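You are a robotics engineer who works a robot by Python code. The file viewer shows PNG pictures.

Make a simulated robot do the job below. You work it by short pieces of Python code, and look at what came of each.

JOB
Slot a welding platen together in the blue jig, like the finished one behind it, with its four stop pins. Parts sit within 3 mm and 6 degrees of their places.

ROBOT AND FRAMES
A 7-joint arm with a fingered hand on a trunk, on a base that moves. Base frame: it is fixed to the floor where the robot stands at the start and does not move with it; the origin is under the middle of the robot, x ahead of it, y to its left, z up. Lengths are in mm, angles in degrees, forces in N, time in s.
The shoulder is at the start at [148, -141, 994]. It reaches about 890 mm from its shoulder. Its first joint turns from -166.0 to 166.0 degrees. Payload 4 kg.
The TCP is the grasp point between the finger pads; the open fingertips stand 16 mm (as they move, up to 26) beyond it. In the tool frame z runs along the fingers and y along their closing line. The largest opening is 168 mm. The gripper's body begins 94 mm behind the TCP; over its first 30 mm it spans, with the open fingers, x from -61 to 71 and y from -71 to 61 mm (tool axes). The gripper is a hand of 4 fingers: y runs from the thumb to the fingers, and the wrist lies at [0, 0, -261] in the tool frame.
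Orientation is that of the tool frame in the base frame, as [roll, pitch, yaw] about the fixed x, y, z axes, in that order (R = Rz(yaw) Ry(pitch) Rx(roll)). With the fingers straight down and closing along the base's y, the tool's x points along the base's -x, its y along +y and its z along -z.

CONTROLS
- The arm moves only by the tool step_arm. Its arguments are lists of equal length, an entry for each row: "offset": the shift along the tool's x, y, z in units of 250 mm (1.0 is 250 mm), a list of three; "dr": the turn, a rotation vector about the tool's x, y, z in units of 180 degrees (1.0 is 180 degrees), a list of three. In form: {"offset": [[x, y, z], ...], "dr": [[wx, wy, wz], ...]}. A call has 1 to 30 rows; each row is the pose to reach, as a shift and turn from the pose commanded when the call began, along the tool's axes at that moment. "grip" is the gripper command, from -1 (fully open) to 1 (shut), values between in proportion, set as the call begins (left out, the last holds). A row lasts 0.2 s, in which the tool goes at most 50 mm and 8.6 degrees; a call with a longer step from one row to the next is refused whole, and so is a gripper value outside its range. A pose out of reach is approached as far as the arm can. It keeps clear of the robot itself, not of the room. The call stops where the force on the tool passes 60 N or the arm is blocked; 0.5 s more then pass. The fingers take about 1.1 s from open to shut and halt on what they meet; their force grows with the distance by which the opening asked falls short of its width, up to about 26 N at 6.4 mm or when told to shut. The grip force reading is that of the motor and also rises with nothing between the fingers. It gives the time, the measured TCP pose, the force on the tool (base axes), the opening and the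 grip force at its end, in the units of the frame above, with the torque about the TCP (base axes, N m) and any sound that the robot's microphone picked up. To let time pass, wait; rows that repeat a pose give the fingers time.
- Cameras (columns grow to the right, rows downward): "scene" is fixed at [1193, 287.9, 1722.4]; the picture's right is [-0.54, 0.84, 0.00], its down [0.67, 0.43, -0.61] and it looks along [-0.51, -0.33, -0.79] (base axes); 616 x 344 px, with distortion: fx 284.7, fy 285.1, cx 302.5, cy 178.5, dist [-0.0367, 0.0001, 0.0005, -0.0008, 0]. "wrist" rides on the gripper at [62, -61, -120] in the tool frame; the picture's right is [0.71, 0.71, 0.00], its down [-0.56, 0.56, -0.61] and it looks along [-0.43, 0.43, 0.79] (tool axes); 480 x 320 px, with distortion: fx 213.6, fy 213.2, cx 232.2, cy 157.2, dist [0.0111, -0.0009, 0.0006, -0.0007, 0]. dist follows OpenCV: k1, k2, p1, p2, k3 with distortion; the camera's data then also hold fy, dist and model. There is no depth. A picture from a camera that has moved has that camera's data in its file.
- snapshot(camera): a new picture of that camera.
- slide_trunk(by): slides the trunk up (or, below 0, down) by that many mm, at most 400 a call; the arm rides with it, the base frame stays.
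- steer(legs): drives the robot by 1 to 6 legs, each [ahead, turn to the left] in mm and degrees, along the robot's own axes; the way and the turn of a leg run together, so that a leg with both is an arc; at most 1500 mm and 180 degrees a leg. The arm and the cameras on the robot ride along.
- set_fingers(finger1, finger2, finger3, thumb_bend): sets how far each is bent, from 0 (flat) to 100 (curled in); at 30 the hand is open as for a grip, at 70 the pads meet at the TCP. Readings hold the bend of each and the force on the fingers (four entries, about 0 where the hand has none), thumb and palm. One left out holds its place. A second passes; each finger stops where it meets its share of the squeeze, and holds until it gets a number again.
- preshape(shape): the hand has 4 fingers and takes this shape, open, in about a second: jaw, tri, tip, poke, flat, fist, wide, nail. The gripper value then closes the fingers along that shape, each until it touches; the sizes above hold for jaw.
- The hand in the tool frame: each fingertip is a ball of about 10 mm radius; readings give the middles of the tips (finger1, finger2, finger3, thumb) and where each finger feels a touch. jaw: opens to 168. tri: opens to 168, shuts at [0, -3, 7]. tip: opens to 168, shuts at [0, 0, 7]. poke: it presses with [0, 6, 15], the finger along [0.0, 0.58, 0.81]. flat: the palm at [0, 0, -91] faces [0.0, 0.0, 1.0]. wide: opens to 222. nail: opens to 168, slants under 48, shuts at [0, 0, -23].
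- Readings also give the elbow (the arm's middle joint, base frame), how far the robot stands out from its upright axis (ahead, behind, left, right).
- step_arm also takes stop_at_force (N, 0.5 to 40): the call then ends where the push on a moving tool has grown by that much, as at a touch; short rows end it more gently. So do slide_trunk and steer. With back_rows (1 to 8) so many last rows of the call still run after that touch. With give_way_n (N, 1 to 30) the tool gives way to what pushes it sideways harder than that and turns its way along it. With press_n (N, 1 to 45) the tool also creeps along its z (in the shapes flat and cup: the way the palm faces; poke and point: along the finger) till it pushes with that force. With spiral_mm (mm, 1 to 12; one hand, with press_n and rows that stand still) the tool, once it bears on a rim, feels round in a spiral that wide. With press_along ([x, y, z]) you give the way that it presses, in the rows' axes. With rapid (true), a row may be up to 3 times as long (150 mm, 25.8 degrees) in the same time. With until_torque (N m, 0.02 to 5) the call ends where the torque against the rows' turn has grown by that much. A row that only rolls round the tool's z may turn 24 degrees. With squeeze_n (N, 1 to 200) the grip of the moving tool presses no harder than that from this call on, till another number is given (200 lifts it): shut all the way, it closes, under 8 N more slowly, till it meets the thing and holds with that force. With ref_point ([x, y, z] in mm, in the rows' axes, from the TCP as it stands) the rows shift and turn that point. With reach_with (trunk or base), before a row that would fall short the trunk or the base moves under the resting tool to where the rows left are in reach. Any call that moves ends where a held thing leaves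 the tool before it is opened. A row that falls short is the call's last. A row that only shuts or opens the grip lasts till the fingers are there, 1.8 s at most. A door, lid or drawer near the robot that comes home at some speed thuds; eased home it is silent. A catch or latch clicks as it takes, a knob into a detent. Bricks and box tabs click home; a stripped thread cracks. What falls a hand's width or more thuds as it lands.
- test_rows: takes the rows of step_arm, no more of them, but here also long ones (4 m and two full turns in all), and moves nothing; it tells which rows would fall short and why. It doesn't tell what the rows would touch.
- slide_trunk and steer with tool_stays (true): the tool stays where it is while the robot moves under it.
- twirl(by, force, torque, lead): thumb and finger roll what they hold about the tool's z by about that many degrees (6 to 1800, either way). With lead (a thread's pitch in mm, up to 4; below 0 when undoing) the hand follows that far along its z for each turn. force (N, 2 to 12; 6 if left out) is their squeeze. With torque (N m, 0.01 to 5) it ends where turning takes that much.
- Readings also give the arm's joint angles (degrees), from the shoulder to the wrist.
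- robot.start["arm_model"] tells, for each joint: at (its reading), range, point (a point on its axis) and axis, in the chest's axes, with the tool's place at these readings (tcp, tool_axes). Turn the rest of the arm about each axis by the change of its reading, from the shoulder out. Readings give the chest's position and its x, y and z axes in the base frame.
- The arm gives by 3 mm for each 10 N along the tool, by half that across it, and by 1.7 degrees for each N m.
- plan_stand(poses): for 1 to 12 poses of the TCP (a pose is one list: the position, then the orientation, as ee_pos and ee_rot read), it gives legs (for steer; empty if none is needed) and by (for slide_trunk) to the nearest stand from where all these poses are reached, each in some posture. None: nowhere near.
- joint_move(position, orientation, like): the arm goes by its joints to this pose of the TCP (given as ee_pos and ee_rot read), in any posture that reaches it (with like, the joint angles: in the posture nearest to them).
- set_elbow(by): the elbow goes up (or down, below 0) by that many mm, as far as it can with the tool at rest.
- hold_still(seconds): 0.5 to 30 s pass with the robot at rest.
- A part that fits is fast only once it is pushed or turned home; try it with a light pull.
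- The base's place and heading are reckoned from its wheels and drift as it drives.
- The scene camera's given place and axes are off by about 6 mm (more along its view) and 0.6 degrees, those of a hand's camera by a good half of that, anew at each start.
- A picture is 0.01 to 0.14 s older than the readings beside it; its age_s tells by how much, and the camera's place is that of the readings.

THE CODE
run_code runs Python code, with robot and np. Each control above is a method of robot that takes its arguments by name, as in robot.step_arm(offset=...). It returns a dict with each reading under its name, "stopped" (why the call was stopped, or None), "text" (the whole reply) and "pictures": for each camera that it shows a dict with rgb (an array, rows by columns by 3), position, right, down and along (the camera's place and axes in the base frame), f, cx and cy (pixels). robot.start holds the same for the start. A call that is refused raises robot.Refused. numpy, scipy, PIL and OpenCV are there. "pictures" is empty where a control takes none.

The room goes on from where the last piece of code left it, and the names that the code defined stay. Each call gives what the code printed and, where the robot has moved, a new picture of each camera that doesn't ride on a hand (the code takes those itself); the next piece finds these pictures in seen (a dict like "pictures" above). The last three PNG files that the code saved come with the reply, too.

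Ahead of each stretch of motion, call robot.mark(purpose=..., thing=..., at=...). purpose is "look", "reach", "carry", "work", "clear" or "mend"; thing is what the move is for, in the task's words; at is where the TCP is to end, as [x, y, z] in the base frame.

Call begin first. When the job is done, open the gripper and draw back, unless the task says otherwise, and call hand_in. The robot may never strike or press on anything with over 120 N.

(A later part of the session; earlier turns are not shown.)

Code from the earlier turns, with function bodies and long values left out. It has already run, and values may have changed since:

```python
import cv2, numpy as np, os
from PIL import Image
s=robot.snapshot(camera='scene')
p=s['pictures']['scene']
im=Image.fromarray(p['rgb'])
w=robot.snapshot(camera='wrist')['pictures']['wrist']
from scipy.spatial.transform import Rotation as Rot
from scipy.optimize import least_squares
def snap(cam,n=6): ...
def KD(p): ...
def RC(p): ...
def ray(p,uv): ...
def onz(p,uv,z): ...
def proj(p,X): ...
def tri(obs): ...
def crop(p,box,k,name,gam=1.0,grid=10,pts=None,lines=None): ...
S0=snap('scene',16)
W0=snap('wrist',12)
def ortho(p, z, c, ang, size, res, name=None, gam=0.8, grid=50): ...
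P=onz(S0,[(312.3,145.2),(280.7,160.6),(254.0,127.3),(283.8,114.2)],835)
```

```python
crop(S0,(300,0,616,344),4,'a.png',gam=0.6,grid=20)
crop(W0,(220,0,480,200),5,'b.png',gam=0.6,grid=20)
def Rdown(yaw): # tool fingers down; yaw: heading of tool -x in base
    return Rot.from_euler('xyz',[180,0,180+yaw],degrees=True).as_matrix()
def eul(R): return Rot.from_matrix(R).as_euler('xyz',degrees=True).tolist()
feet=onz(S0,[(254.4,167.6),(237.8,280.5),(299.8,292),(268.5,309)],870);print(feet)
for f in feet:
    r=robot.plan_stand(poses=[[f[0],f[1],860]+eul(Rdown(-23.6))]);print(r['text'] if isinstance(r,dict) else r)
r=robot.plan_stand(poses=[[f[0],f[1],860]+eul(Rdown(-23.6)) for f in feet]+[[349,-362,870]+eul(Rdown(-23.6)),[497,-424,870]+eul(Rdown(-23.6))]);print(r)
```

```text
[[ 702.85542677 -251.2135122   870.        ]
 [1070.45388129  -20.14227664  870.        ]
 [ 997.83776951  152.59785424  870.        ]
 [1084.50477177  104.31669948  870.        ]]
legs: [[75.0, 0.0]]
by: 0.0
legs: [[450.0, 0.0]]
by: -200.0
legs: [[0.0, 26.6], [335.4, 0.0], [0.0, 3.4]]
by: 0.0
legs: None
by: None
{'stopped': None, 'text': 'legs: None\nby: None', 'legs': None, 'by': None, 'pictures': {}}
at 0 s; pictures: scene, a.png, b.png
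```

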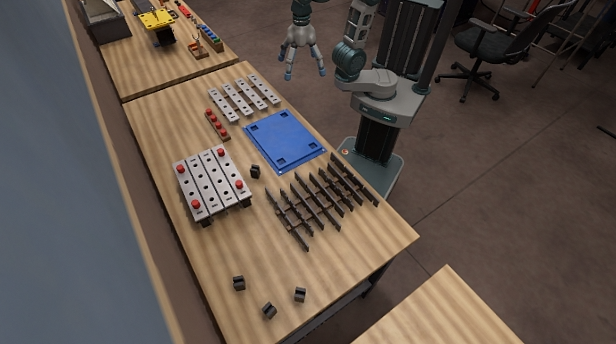

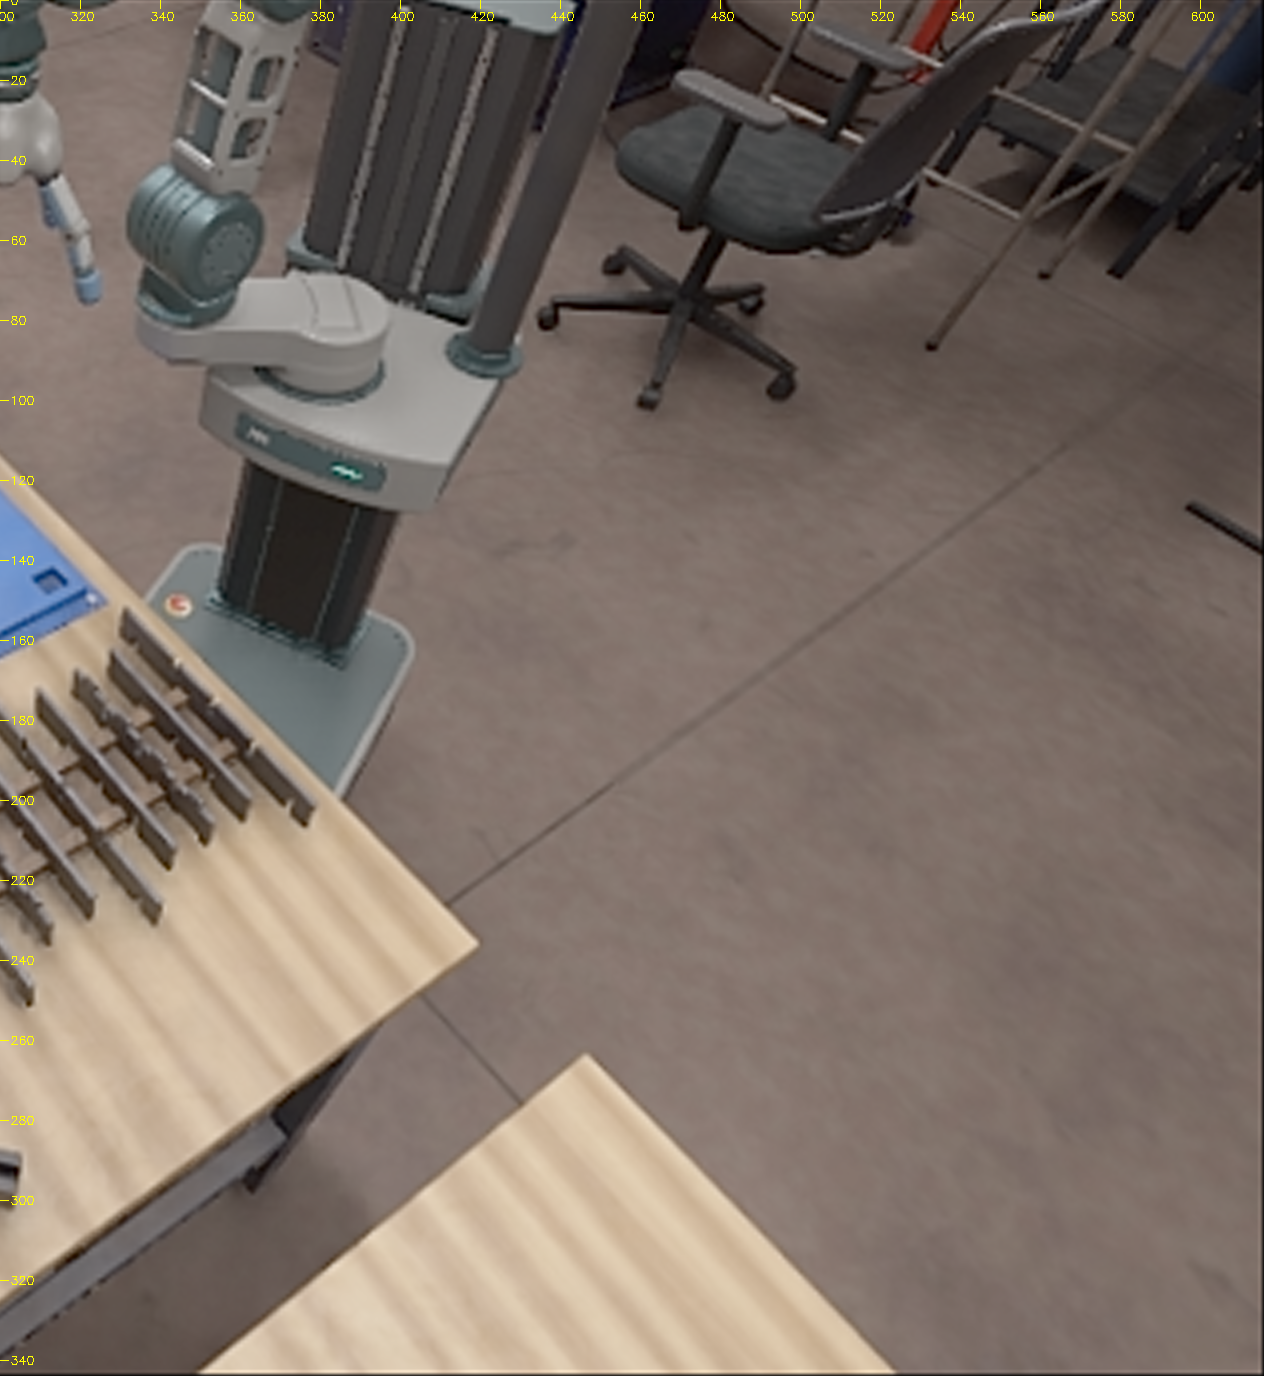

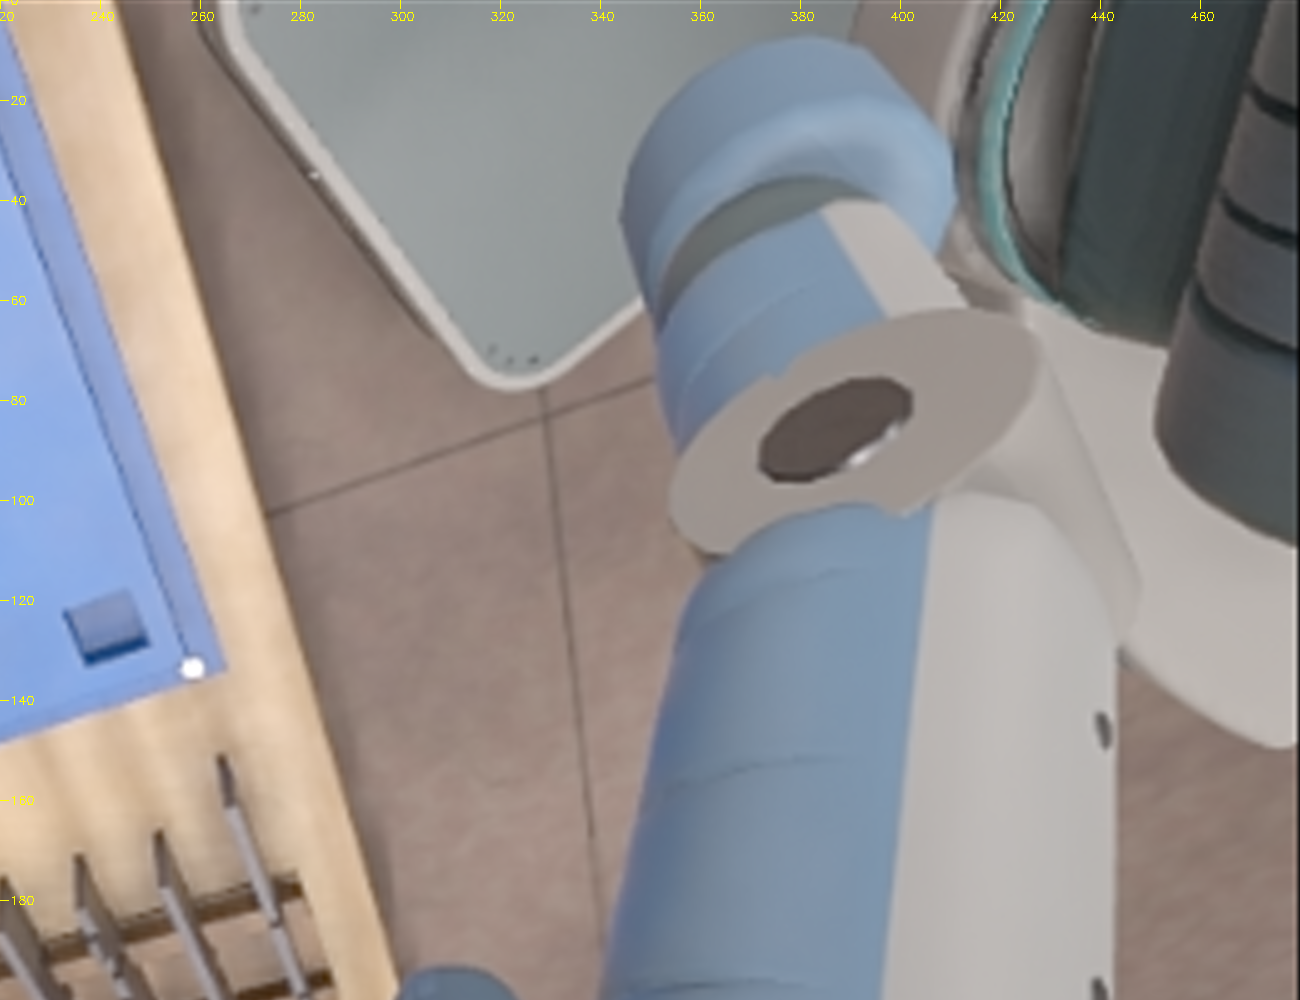

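```python
for z in (150,200,250,300):
    print(z,'base',np.round(onz(S0,[(403,160),(385,199),(346,137),(337,150)],z))[:,:2].tolist(),np.round(onz(W0,[(322,78),(265,8),(290,47)],z))[:,:2].tolist())
for z in (820,850,880,910):
    print(z,'chest',np.round(onz(S0,[(411,116),(382,110),(351,94),(427,90)],z))[:,:2].tolist(),np.round(onz(S0,[(409,127),(380,123),(350,106)],z))[:,:2].tolist())
print('leg foot',onz(S0,[(362,298)],0),'corner',onz(S0,[(419.5,236),(245,60),(446,263.5)],820))
print('rail',[np.round(onz(S0,[(369,279),(300,327)],z)).tolist() for z in (150,200,250)])
AM=robot.start['arm_model']
def fk(q,full=False):
    Rm=np.eye(3);t=np.zeros(3);pts=[]
    for i in range(7):
        a=np.array(AM['axis'][i]);a/=np.linalg.norm(a);pt=np.array(AM['point'][i])
        pts.append(Rm@pt+t)
        Ri=Rot.from_rotvec(a*np.radians(q[i]-AM['at'][i])).as_matrix()
        t=t+Rm@(pt-Ri@pt);Rm=Rm@Ri
    X=Rm@np.array(AM['tcp'])+t;Ro=Rm@np.array(AM['tool_axes']).T
    return (X,Ro,pts) if full else (X,Ro)
rg=np.array(AM['range'])
def ik(X,R,q0=None):
    q0=np.array(AM['at']) if q0 is None else np.array(q0)
    def f(q):
        x,r=fk(q);return np.r_[x-X,Rot.from_matrix(r@R.T).as_rotvec()*500,(q-q0)*0.003]
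    s=least_squares(f,np.clip(q0,rg[:,0]+.1,rg[:,1]-.1),bounds=(rg[:,0],rg[:,1]));return s.x,np.linalg.norm(s.fun[:6])
for dz in (-230,-180,-130,-100):
  for x in (650,700,720,740,760,780):
    q,e=ik(np.array([x,0,dz]),Rdown(0),[0,0,40,40,0,90,0]);print(dz,x,np.round(q),round(e,1))
```

```text
150 base [[-361.0, 164.0], [31.0, 187.0], [-344.0, -299.0], [-183.0, -292.0]] [[224.0, 254.0], [242.0, -169.0], [254.0, 26.0]]
200 base [[-311.0, 168.0], [68.0, 190.0], [-295.0, -281.0], [-140.0, -274.0]] [[227.0, 229.0], [244.0, -175.0], [256.0, 11.0]]
250 base [[-262.0, 172.0], [105.0, 193.0], [-246.0, -262.0], [-96.0, -255.0]] [[231.0, 203.0], [247.0, -181.0], [258.0, -5.0]]
300 base [[-212.0, 176.0], [142.0, 196.0], [-197.0, -243.0], [-52.0, -237.0]] [[234.0, 177.0], [250.0, -188.0], [260.0, -20.0]]
820 chest [[10.0, 149.0], [46.0, 13.0], [15.0, -174.0], [-241.0, 149.0]] [[91.0, 167.0], [140.0, 42.0], [105.0, -134.0]]
850 chest [[49.0, 153.0], [84.0, 22.0], [54.0, -158.0], [-194.0, 153.0]] [[127.0, 171.0], [175.0, 50.0], [141.0, -120.0]]
880 chest [[89.0, 158.0], [122.0, 31.0], [93.0, -143.0], [-146.0, 158.0]] [[164.0, 175.0], [210.0, 59.0], [177.0, -106.0]]
910 chest [[128.0, 163.0], [160.0, 40.0], [132.0, -128.0], [-98.0, 163.0]] [[201.0, 179.0], [245.0, 67.0], [214.0, -92.0]]
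leg foot [[632.14821451 336.9111153    0.        ]] corner [[ 604.10825748  392.53021703  820.        ]
 [  58.66519103 -849.55972142  820.        ]
 [ 652.64388637  500.3053336   820.        ]]
rail [[[569.0, 321.0, 150.0], [975.0, 133.0, 150.0]], [[589.0, 320.0, 200.0], [982.0, 138.0, 200.0]], [[609.0, 319.0, 250.0], [989.0, 143.0, 250.0]]]
-230 650 [ 21. -29.  39.  90.  -0.  51. -82.] 0.0
-230 700 [ 17. -23.  48.  73.  -0.  59. -84.] 0.0
-230 720 [ 15. -20.  53.  65.  -0.  63. -85.] 0.0
-230 740 [ 13. -17.  58.  55.  -0.  67. -86.] 0.0
-230 760 [  9. -12.  65.  42.  -0.  73. -87.] 0.0
-230 780 [  0.   0.  79.  15.  -0.  86. -90.] 1.3
-180 650 [ 20. -28.  34.  88.  -0.  59. -82.] 0.0
-180 700 [ 16. -22.  44.  71.  -0.  66. -84.] 0.0
-180 720 [ 14. -19.  48.  62.  -0.  70. -85.] 0.0
-180 740 [ 12. -16.  54.  52.  -0.  74. -86.] 0.0
-180 760 [  8. -11.  62.  38.  -0.  80. -88.] 0.0
-180 780 [  0.  -0.  74.  15.   0.  91. -90.] 5.8
-130 650 [ 19. -27.  29.  84.  -0.  67. -83.] 0.0
-130 700 [ 15. -21.  40.  66.  -0.  74. -85.] 0.0
-130 720 [ 13. -18.  46.  57.  -0.  77. -86.] 0.0
-130 740 [  8.  -5.  61.  29. -43.  90. -50.] 0.0
-130 760 [  5.  -7.  62.  26.   0.  91. -89.] 0.0
-130 780 [  0.  -0.  69.  15.   0.  95. -90.] 14.1
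-100 650 [ 19. -26.  27.  81.  -0.  72. -83.] 0.0
-100 700 [ 20. -20.  54.  36. -59.  90. -32.] 0.0
-100 720 [ 11.  -8.  54.  36. -48.  90. -45.] 0.0
-100 740 [  3.  -1.  54.  36. -24.  90. -69.] 0.0
-100 760 [  0.  -0.  65.  15.   0.  99. -90.] 3.9
-100 780 [  0.  -0.  66.  15.   0.  98. -90.] 21.0
at 0 s; pictures: none, as the robot has not moved
```

```python
import pickle
ST=robot.start
def pose(r=None):
    r=r or ST
    return np.array(r['ee_pos'],float),Rot.from_euler('xyz',r['ee_rot'],degrees=True).as_matrix()
def show(r,keys=('t','stopped','ee_pos','ee_rot','contact_force','wrist_torque','grip_width','gripper_force','fingertips','joint angles')):
    print({k:(np.round(r[k],2).tolist() if isinstance(r.get(k),(list,tuple,np.ndarray)) else r.get(k)) for k in keys})
W0['tool']=pose()
robot.mark(purpose='reach',thing='foot',at=[560,-130,1117])
ST=robot.steer(legs=[[67,66.4],[157,0],[188,-90]]);print(ST['text'])
ST=robot.preshape(shape='tip');print(ST['text'])
s=robot.snapshot(camera='wrist');print(s.keys(),s['text'])
W1=snap('wrist',8);W1['tool']=pose()
crop(W1,(0,0,480,320),3,'a.png',gam=0.8,grid=20)
```

```text
t: 7.9
ee_pos: [520.1, -128.2, 1115.7]
ee_rot: [180.0, 0.1, 157.1]
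contact_force: [0.0, 1.1, 0.6]
wrist_torque: [-0.01, 0.0, -0.01]
grip_width: 167.9
gripper_force: 0.1
shape: jaw
bend: [30.0, 30.0, 30.0, 30.0]
finger forces: [0.1, 0.0, 0.0, 0.1, 0.0, 0.0]
fingertips: [[93.7, 0.3, 7.0], [0.3, 92.9, 7.3], [-92.9, -0.3, 6.5], [0.4, -92.5, 8.1]]
joint angles: [58.1, -32.0, -18.2, 106.5, -0.3, 91.7, -115.9]
elbow: [330.5, 89.9, 1337.7]
trunk travel left (down, up): [-557.0, 33.0]
robot x, y, heading: [288.0, 240.0, -23.1]
stands out: [466.0, 255.0, 267.0, 350.0]
chest position: [283.1, 238.1, 1073.6]
chest axes: [[0.9209, -0.3899, -0.0003], [0.3899, 0.9209, 0.0002], [0.0002, -0.0002, 1.0]]
t: 8.8
ee_pos: [519.9, -127.9, 1115.9]
ee_rot: [180.0, 0.1, 157.1]
contact_force: [-0.5, -1.0, 0.2]
wrist_torque: [-0.04, 0.0, -0.03]
grip_width: 167.9
gripper_force: 0.1
shape: tip
bend: [9.0, 30.0, 9.0, 30.0]
finger forces: [0.0, 0.1, 0.0, 0.0, 0.0, 0.1]
fingertips: [[120.4, 0.5, -9.4], [0.3, 92.9, 7.3], [-120.2, 0.2, -8.5], [0.4, -92.5, 8.1]]
joint angles: [58.1, -31.9, -18.2, 106.5, -0.5, 91.7, -115.7]
elbow: [330.5, 89.9, 1337.7]
trunk travel left (down, up): [-557.0, 33.0]
robot x, y, heading: [288.0, 240.0, -23.1]
stands out: [494.0, 255.0, 267.0, 350.0]
chest position: [282.9, 238.3, 1073.6]
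chest axes: [[0.9209, -0.3899, 0.0], [0.3899, 0.9209, 0.0], [0.0, 0.0, 1.0]]
dict_keys(['stopped', 'text', 'taken', 'pictures']) taken
at 9 s; pictures: scene, a.png
```

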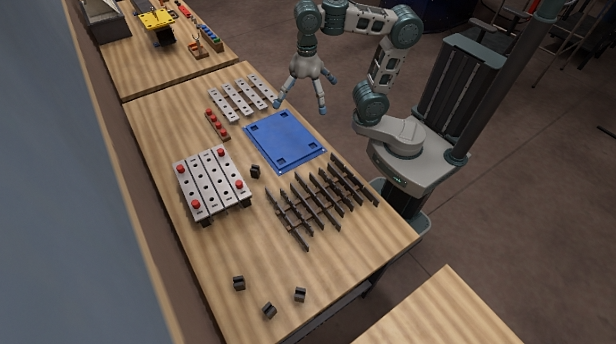

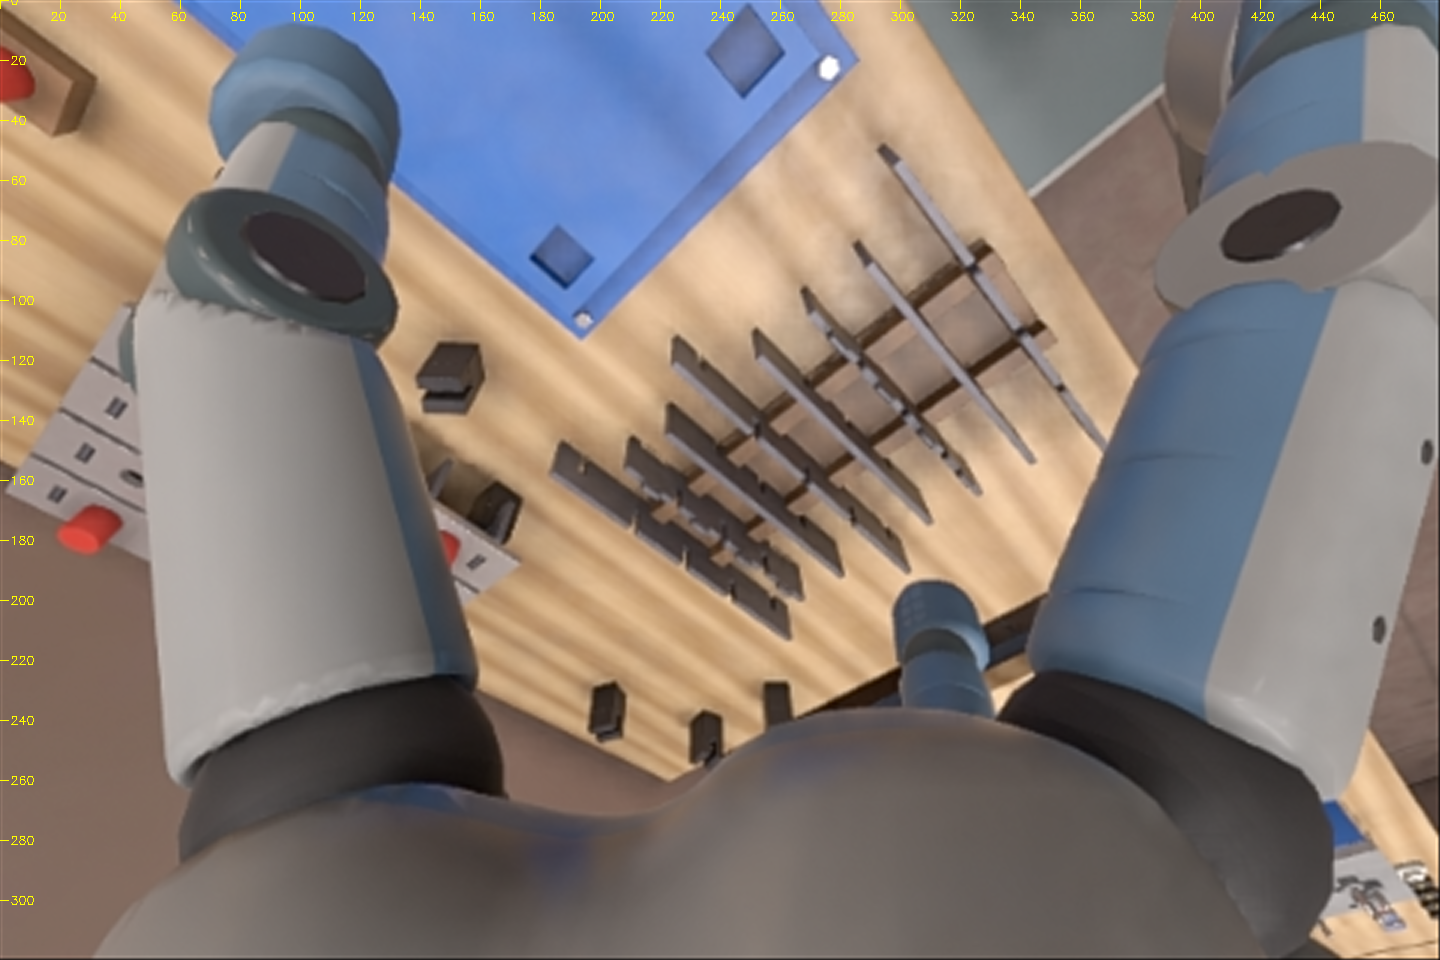

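```python
crop(W1,(120,70,210,190),11,'a.png',gam=0.6)
crop(W1,(175,40,375,225),7,'b.png',gam=0.6)
crop(W1,(215,0,300,50),14,'c.png',gam=0.8)
print({k:v for k,v in W1.items() if k!='rgb'})
for p in (W0,W1):
    X,R=p['tool'];print(R.T@(p['position']-X),RC(p)@R)
```

```text
{'position': array([ 439. , -160.9, 1237.9]), 'right': array([-0.3757,  0.9267, -0.0013]), 'down': array([0.73  , 0.2969, 0.6155]), 'along': array([ 0.5708,  0.2303, -0.7881]), 'f': 213.6, 'cx': 232.2, 'cy': 157.2, 'fy': 213.2, 'dist': array([ 0.0111, -0.0009,  0.0006, -0.0007,  0.    ]), 'model': 'radial', 'age_s': 0.036, 'tool': (array([ 519.9, -127.9, 1115.9]), array([[-9.21184003e-01,  3.89123950e-01,  1.60777102e-03],
       [ 3.89123357e-01,  9.21185406e-01, -6.79149068e-04],
       [-1.74532837e-03,  1.22460635e-16, -9.99998477e-01]]))}
[  63.7  -60.5 -120.4] [[ 7.07307593e-01  7.06905902e-01 -1.18273549e-04]
 [-5.58221131e-01  5.58435666e-01 -6.13627555e-01]
 [-4.33710892e-01  4.34089452e-01  7.89595599e-01]]
[  61.46978495  -61.87924595 -122.10747094] [[ 7.06738114e-01  7.07475250e-01  9.23476728e-05]
 [-5.58068832e-01  5.57567585e-01 -6.14554771e-01]
 [-4.34833781e-01  4.34277744e-01  7.88874150e-01]]
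at 9 s; pictures: a.png, b.png, c.png
```

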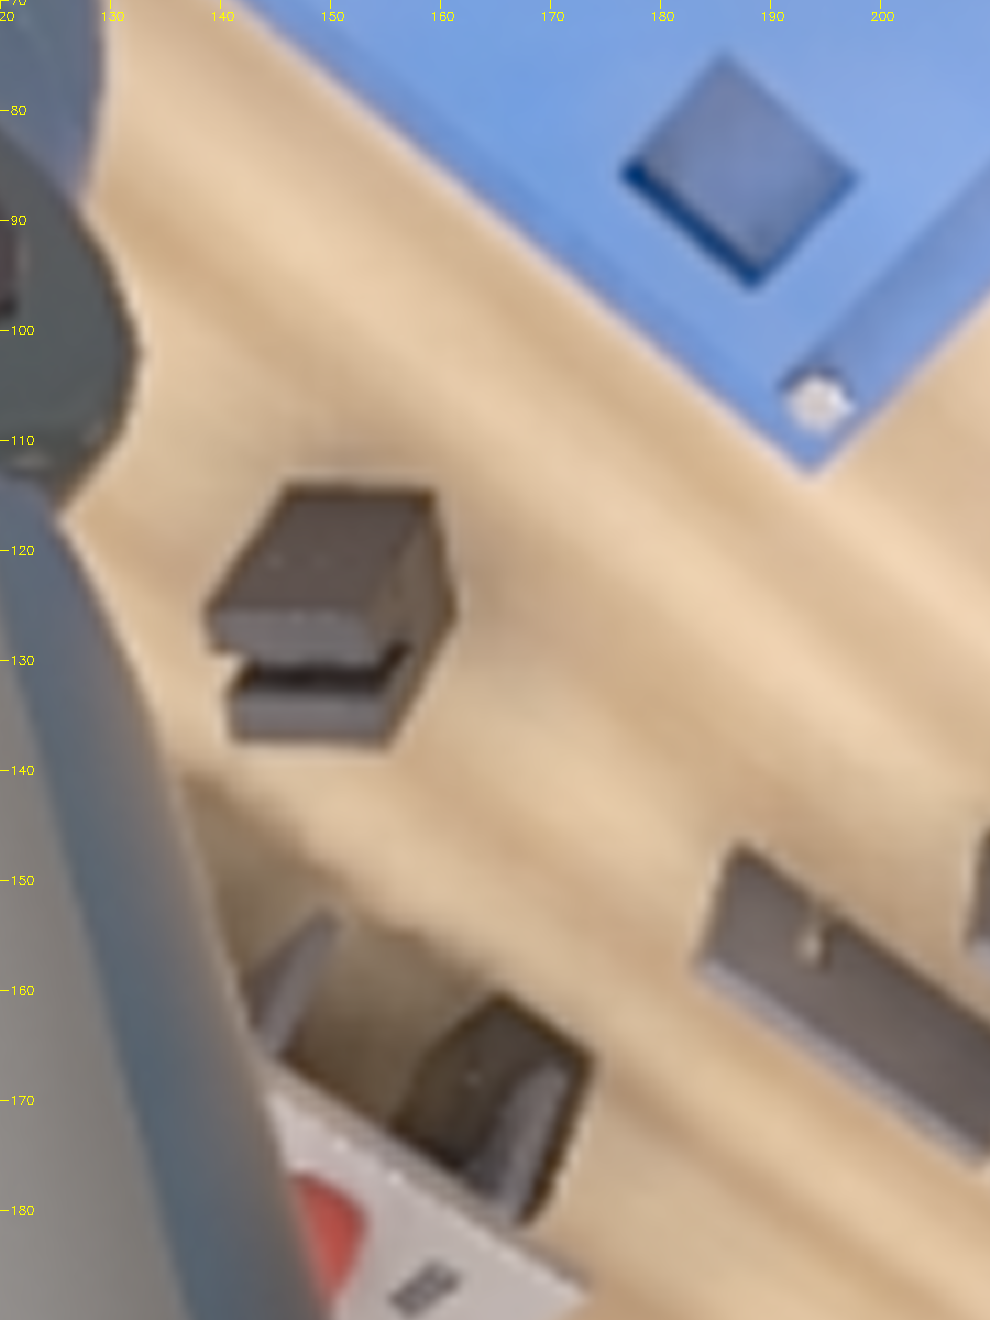

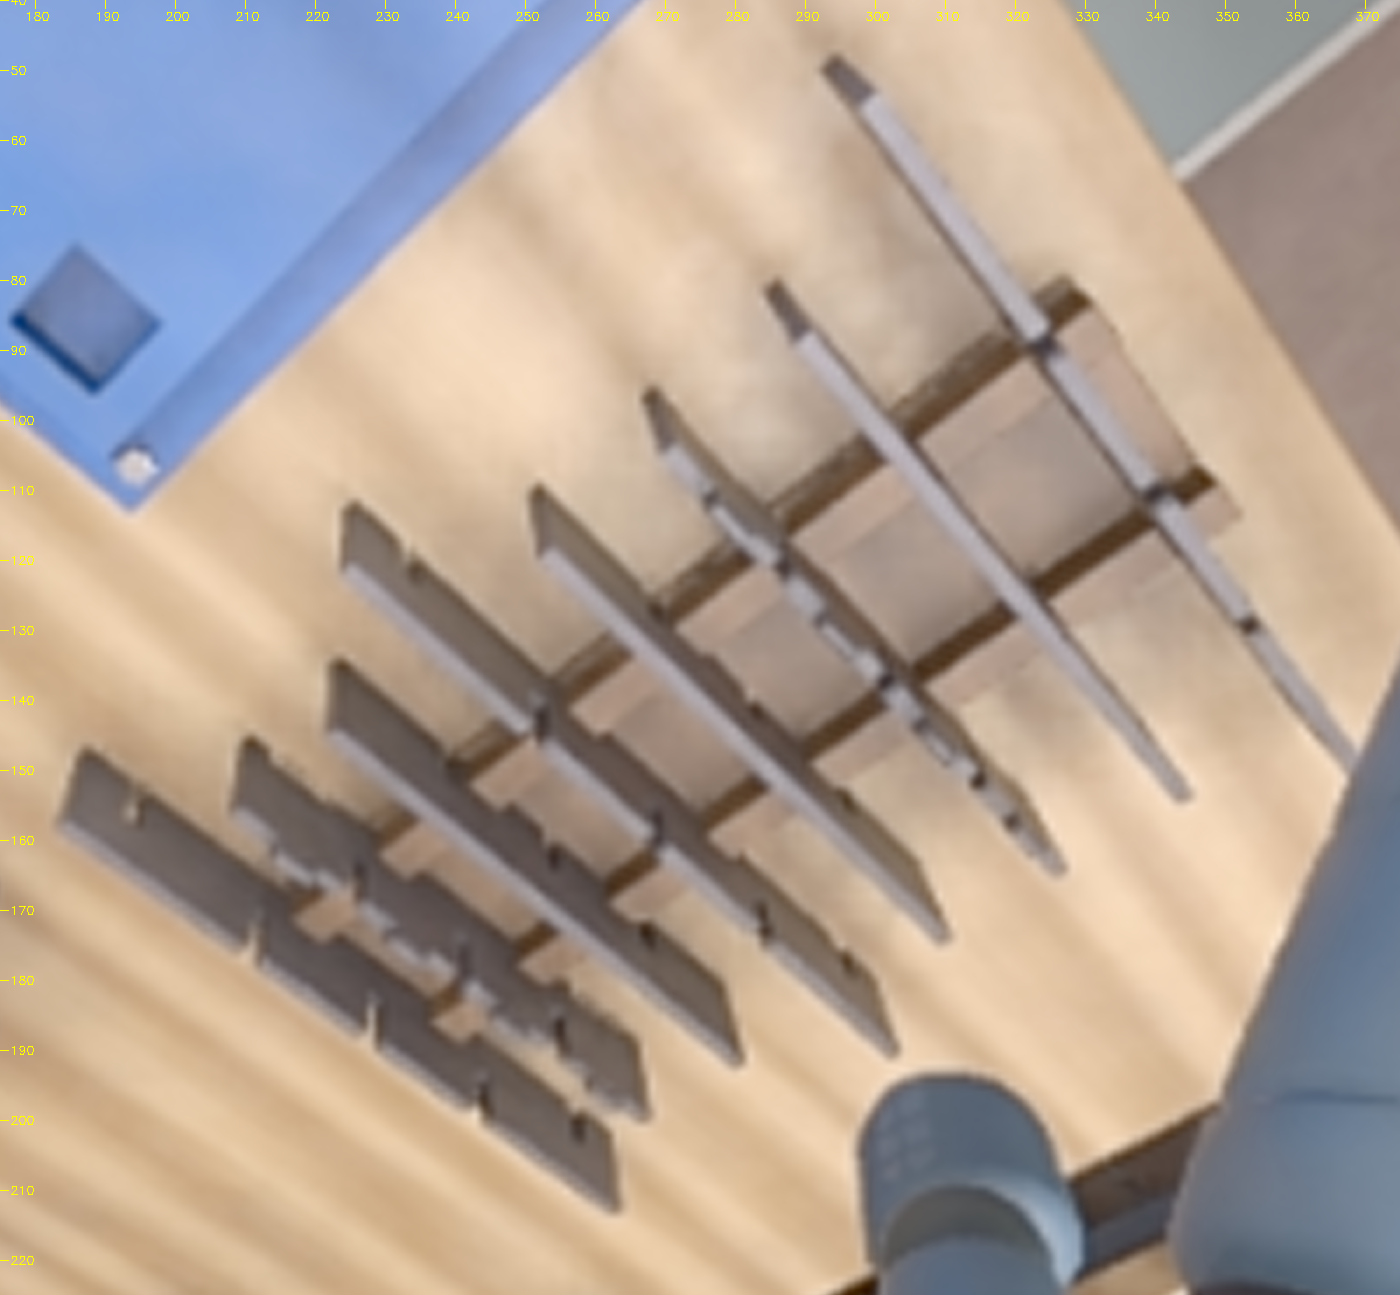

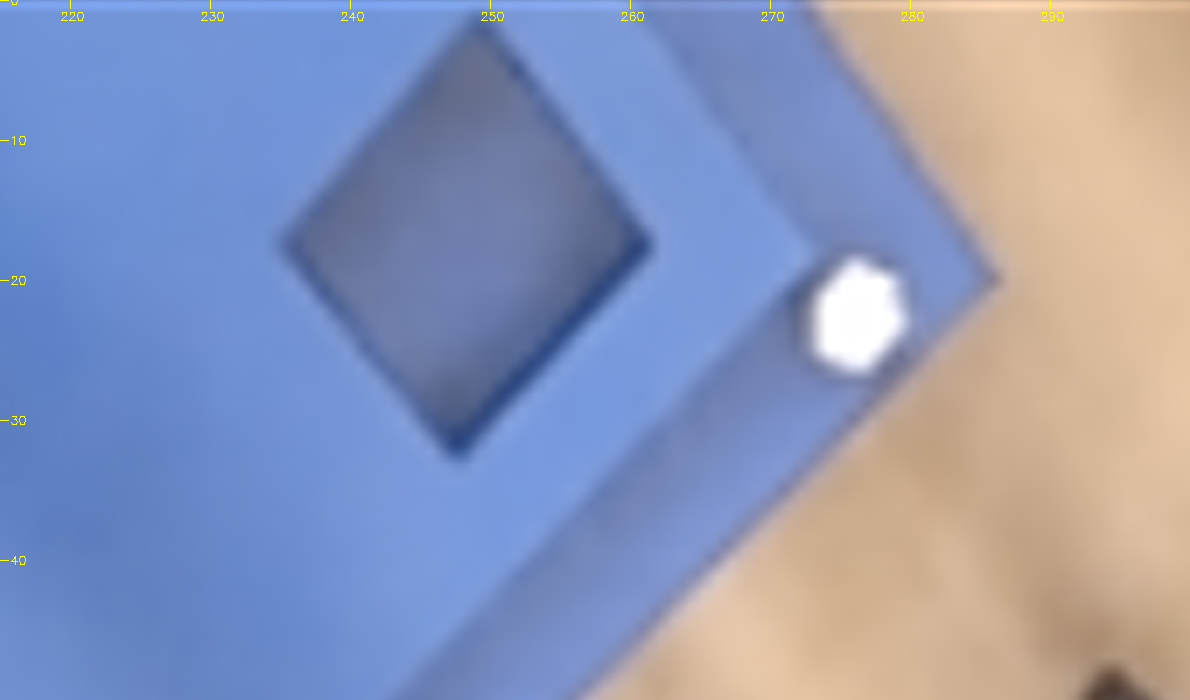

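```python
TH=-23.6
RT=Rot.from_euler('z',TH,degrees=True).as_matrix()
def B(p): return np.array(p,float)@RT.T      # table -> base
def T(p): return np.array(p,float)@RT        # base -> table
pts={'pA':[(312.5,145.1),(241.2,125.4),(248.3,17.1)],'pB':[(280.8,160.7),(177.8,147.1),(186.9,85.6)],
'bA':[(322.8,149.5),(258.5,133.6),(276.3,22.4)],'bB':[(279.8,171.6),(177.2,159.7),(194.3,106.4)],
'cA':[(327,150.3),(265.3,133.7),(286.6,20)],'cB':[(278.5,175.8),(174.2,163.4),(193.7,113.2)],
'r1':[(331.3,151.9),(266.4,161.4),(298.8,53.8)],'r2':[(328,162.3),(253.2,177.4),(289.8,88.3)],'r2b':[(362.6,198.7),(274.3,225),(344.6,154.3)],
'r4':[(309.5,172),(219.7,186.7),(253.1,119.2)],'r4b':[(343.9,211.5),(246.6,231.2),(310,174.6)],
'r5':[(294.7,171.1),(197.7,181.4),(224.4,121.2)],'r5b':[(340.2,225.7),(237.3,240.2),(302.9,190.7)],
'F1':[(254.3,167.6),None,(146.8,131.6)],'F2':[(237.8,280.5),None,(201.5,243.5)]}
def adj(p,d):
    q=dict(p);Rm=RC(p)@Rot.from_rotvec(np.radians(d[3:6])).as_matrix().T
    q['position']=np.array(p['position'])+d[:3];q['right'],q['down'],q['along']=Rm;return q
names=list(pts);V=[S0,W0,W1]
X0=np.array([tri([(V[i],uv) for i,uv in enumerate(pts[n]) if uv])[0] for n in names])
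sig=np.array([5,5,5,.4,.4,.4, 8,8,2,.25,.25,.8, 2,2,2,.25,.25,.25])
def f(x):
    vs=[adj(V[i],x[6*i:6*i+6]) for i in range(3)];X=x[18:].reshape(-1,3);r=[x[:18]/sig]
    for k,n in enumerate(names):
        for i,uv in enumerate(pts[n]):
            if uv:r.append((proj(vs[i],X[k])[0]-uv)/0.3)
    r.append([(X[0,2]-X[1,2])/.3,(X[4,2]-X[5,2])/.3]);r.append((X[6:13,2]-X[6:13,2].mean())/.5)
    return np.concatenate(r)
s=least_squares(f,np.r_[np.zeros(18),X0.ravel()],loss='soft_l1');print(s.cost,np.round(s.x[:18],2).reshape(3,6))
for n,X in zip(names,s.x[18:].reshape(-1,3)):print(n,np.round(T(X),1))
S0c=adj(S0,s.x[:6]);W0c=adj(W0,s.x[6:12]);W1c=adj(W1,s.x[12:18])
zt=s.x[18:].reshape(-1,3)[4:6,2].mean()
print(np.round(T(onz(W1c,[(146.1,114.1),(159.5,114.5),(161.6,125.7)],zt-2)),1))
print(np.round(T(onz(W1c,[(138.5,125.3),(152.2,125.8),(155,138),(141.2,137.4)],s.x[18:].reshape(-1,3)[13,2])),1))
print(np.round(T(onz(W1c,[(234.7,17.3),(249.2,0.5),(261.7,17.3),(247.8,33.2)],s.x[20])),1))
```

```text
11.397613544837087 [[-2.300e-01  3.160e+00 -1.200e+00  4.400e-01 -6.000e-01 -2.900e-01]
 [ 1.322e+01  2.920e+00  7.000e-01 -1.100e-01 -1.000e-02  1.600e-01]
 [-4.000e-01 -6.300e-01 -4.900e-01 -4.000e-02  3.000e-02 -3.000e-02]]
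pA [472.2  69.1 828.7]
pB [630.   69.2 828.7]
bA [444.1 108.1 819.3]
bB [657.7 108.4 818. ]
cA [429.6 118.2 813.6]
cB [672.9 118.8 813.6]
r1 [445.9 162.4 856.2]
r2 [489.7 199.6 856.1]
r2b [489.5 407.9 856.5]
r4 [578.2 200.  856.2]
r4b [577.8 409.3 856.1]
r5 [622.2 163.5 856. ]
r5b [621.8 445.6 856.1]
F1 [747.5  67.6 864.7]
F2 [991.5 421.2 862.1]
[[750.   48.  811.6]
 [730.   68.9 811.6]
 [750.2  88.  811.6]]
[[746.8  48.2 864.7]
 [728.4  67.7 864.7]
 [749.1  87.6 864.7]
 [768.1  67.  864.7]]
[[487.9  54.3 828.7]
 [457.   54.4 828.7]
 [457.   84.5 828.7]
 [487.7  85.5 828.7]]
at 9 s; pictures: none, as the robot has not moved
```

```python
for nm,a,b in [('corner nl',(251.3,194.3),(173.6,188)),('slot nl',(242.8,191.7),(158.4,187.3)),('corner nr',(222,143),None),('slot2r',(205.7,154),(28.2,150.6)),('slot3r',(192.5,159.7),(19.1,164.6))]:
    if b: 
        X,e=tri([(S0c,a),(W1c,b)]);print(nm,np.round(T(X),1),e)
zm=884
print('model corners',np.round(T(onz(S0c,[(251.3,194.3),(222,143),(171,163.5),(195.2,221)],zm)),1))
print('model holes',np.round(T(onz(S0c,[(208.2,159.3),(213.7,169.6),(219.3,180.7),(225.5,192.3),(194.8,165),(200,175.6),(205.5,186.8),(211.2,198.7),(226.8,164),(232.8,174.7),(185.8,181.4),(191,193)],zm)),1))
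print('feet',np.round(T(onz(S0c,[(237.8,280.5),(299.8,292),(268.5,309)],864)),1))
for c in [[(232.5,276.6),(241.6,274.9),(242.7,284.3),(233.5,286.2)],[(295.8,286.2),(305.4,288.2),(303.8,298),(294,296.3)],[(261.3,309),(268.7,301),(275.3,307.8),(267.8,315.8)]]:
    P=T(onz(S0c,c,864));print(np.round(P.mean(0),1),np.degrees(np.arctan2(*(P[0]-P[1]+P[3]-P[2])[[1,0]])))
print('pockets',np.round(T(onz(S0c,[(312.5,145.1),(280.8,160.7),(254.0,127.3),(283.8,114.2)],828.7)),1))
print('joint1',T(np.array(ST['chest position'])+np.array(ST['chest axes']).T@[60,0,0]))
```

```text
corner nl [818.3 190.  890.2] [array([0.3, 0.1]), array([-0.6,  0.1])]
slot nl [838.9 164.  891.8] [array([0.1, 0. ]), array([-0.2,  0. ])]
slot2r [885.1 -59.2 920.1] [array([-1.7, -1.6]), array([ 6.4, -0.8])]
slot3r [936.8 -61.7 918.3] [array([-1.6, -1.6]), array([ 5.9, -0.9])]
model corners [[ 817.8  184.7  884. ]
 [ 800.8 -102.6  884. ]
 [1009.1 -113.1  884. ]
 [1022.3  175.3  884. ]]
model holes [[881.3 -52.5 884. ]
 [883.8   7.  884. ]
 [887.5  66.7 884. ]
 [890.  126.2 884. ]
 [935.2 -54.4 884. ]
 [937.6   5.  884. ]
 [940.1  64.2 884. ]
 [943.1 123.1 884. ]
 [831.1   9.5 884. ]
 [834.4  69.2 884. ]
 [991.2   1.1 884. ]
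 [993.6  60.6 884. ]]
feet [[991.4 421.9 864. ]
 [856.1 551.9 864. ]
 [955.  541.7 864. ]]
[991.9 421.4 864. ] -22.24338721323605
[856.5 552.1 864. ] -44.31619670529237
[954.7 539.8 864. ] 13.633149065745297
pockets [[ 471.8   69.3  828.7]
 [ 629.9   68.5  828.7]
 [ 628.3 -167.8  828.7]
 [ 470.  -168.4  828.7]]
joint1 [ 223.83431326  332.31147551 1073.6       ]
at 9 s; pictures: none, as the robot has not moved
```

```python
from scipy.spatial.transform import Slerp
def Rt(psi,lean=0):
    # tool orientation in base; psi: table heading of tool -x; lean>0: fingers point along that heading
    return RT@Rot.from_euler('z',psi,degrees=True).as_matrix()@Rot.from_euler('y',-lean,degrees=True).as_matrix()@Rdown(0)
def gv(w): return float(np.clip(1-2*w/168.,-1,1))
CMD=pose()
def plan(wps,start=None,vmax=46,wmax=8.0,rad=35,acc=16):
    # wps: [(pos_base,R)]; rounded polyline, eased
    P=[start or CMD]+list(wps)
    X=[];Q=[]
    for (a,Ra),(b,Rb) in zip(P[:-1],P[1:]):
        rv=Rot.from_matrix(Rb@Ra.T).as_rotvec()
        L=max(np.linalg.norm(np.array(b)-a),np.degrees(np.linalg.norm(rv))*vmax/wmax,1e-3);n=max(int(L),2)
        for t in np.arange(n)/n: X.append(a+(np.array(b)-a)*t);Q.append((Rot.from_rotvec(rv*t).as_matrix()@Ra).ravel())
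    X.append(np.array(P[-1][0]));Q.append(P[-1][1].ravel())
    A=np.c_[np.array(X),np.array(Q)];N=len(A)
    Sm=np.array([A[i-k:i+k+1].mean(0) for i in range(N) for k in [min(i,N-1-i,int(rad))]])
    def M(a):
        U,_,Vv=np.linalg.svd(a[3:].reshape(3,3));return U@Vv
    Rs=Rot.from_matrix([M(a) for a in Sm])
    ds=np.maximum(np.linalg.norm(np.diff(Sm[:,:3],axis=0),axis=1),np.degrees((Rs[1:]*Rs[:-1].inv()).magnitude())*vmax/wmax)
    s=np.r_[0,np.cumsum(ds+1e-9)];L=s[-1]
    n=1
    while True:
        v=np.array([min(vmax,acc*(i+1),acc*0.75*(n-i)) for i in range(n)])
        if v.sum()>=L:break
        n+=1
    ss=np.minimum(np.cumsum(v)*L/v.sum(),L);sl=Slerp(s,Rs)
    return [(np.array([np.interp(t,s,Sm[:,j]) for j in range(3)]),sl(t).as_matrix()) for t in ss]
def rows(ps,start=None):
    X,R=start or CMD
    return dict(offset=[(R.T@(p-X)/250).tolist() for p,_ in ps],dr=[(Rot.from_matrix(R.T@r).as_rotvec()/np.pi).tolist() for _,r in ps])
LOG=[]
def run(ps,quiet=False,**kw):
    global ST,CMD
    for i in range(0,len(ps),30):
        ch=ps[i:i+30]
        ST=robot.step_arm(**rows(ch),**kw);LOG.append({k:v for k,v in ST.items() if k!='pictures'})
        CMD=(np.array(ch[-1][0]),ch[-1][1])
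        if ST['stopped'] or 'press_n' in kw or 'give_way_n' in kw:
            CMD=pose()
        if ST['stopped']:break
    if not quiet: rep()
    return ST
def rep():
    X,R=pose()
    print('t',ST['t'],'stop:',ST['stopped'],'| TCP',np.round(T(X),1),'cmd',np.round(T(CMD[0]),1),'dR',np.round(T(Rot.from_matrix(R@CMD[1].T).as_rotvec(degrees=True)),2),'F',np.round(T(ST['contact_force']),1),'M',np.round(T(ST['wrist_torque']),2),'w',ST['grip_width'],'gf',ST['gripper_force'],'ff',ST['finger forces'],'q',np.round(ST['joint angles']).tolist())
    known=('t:','ee_','contact_force','wrist_torque','grip_width','gripper_force','shape','bend','finger forces','fingertips','joint angles','elbow','trunk','robot x','stands out','chest')
    ex=[l for l in ST['text'].split('\n') if not l.startswith(known)]
    if ex:print('  ',ex)
def test(ps,start=None):
    for i in [0]:
        q=ps if len(ps)<=30 else [ps[int(j)] for j in np.linspace(0,len(ps)-1,30)]
        print('test:',robot.test_rows(**rows(q))['text'])
def mark(purpose,thing,at): robot.mark(purpose=purpose,thing=thing,at=[float(round(a,1)) for a in at])
VIEWS={}
def view(name,n=8):
    p=snap('wrist',n);p['tool']=pose();p['cmd']=CMD;p['st']={k:v for k,v in ST.items() if k!='pictures'};VIEWS[name]=p;return p
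W1['cmd']=CMD;W1['st']={k:v for k,v in ST.items() if k!='pictures'};VIEWS['w1']=W1
tgt=(B([748,67.7,900]),Rt(-46.5))
ps=plan([(B([745,68,950]),Rt(-46.5)),tgt]);print(len(ps));test(ps)
mark('reach','foot',tgt[0])
ST=robot.preshape(shape='jaw')
run(ps,grip=gv(50));print(ST['fingertips'])
p=view('f1h');crop(p,(0,0,480,320),3,'a.png',gam=0.7,grid=20)
X,R=p['tool'];print(R.T@(p['position']-X),CMD[1].T@(p['position']-CMD[0]))
```

```text
10
test: every row is in reach
fingertips at the last pose, as now bent (base frame): [[671.0, -124.0, 910.0], [799.0, -206.0, 894.0], [753.0, -350.0, 910.0], [624.0, -269.0, 894.0]]
t 12.2 stop: None | TCP [746.4  67.6 901.1] cmd [748.   67.7 900. ] dR [0.08 0.35 0.1 ] F [ 0.3 -0.3 -0.4] M [ 0.02 -0.   -0.01] w 47.9 gf 0.1 ff [0.0, 0.0, 0.0, 0.0, 0.0, 0.0] q [39.0, -16.0, 31.0, 91.0, 0.0, 59.0, -66.0]
   ["joints allow a turn about the tool's z of: [250.0, -110.0]"]
[[34.0, 0.0, 7.1], [-0.3, 33.8, 7.1], [-33.7, 0.3, 7.0], [-0.2, -34.9, 7.0]]
[  61.40621185  -60.98127788 -119.26797934] [  61.69123909  -61.94326327 -120.9       ]
at 12 s; pictures: scene, a.png
```

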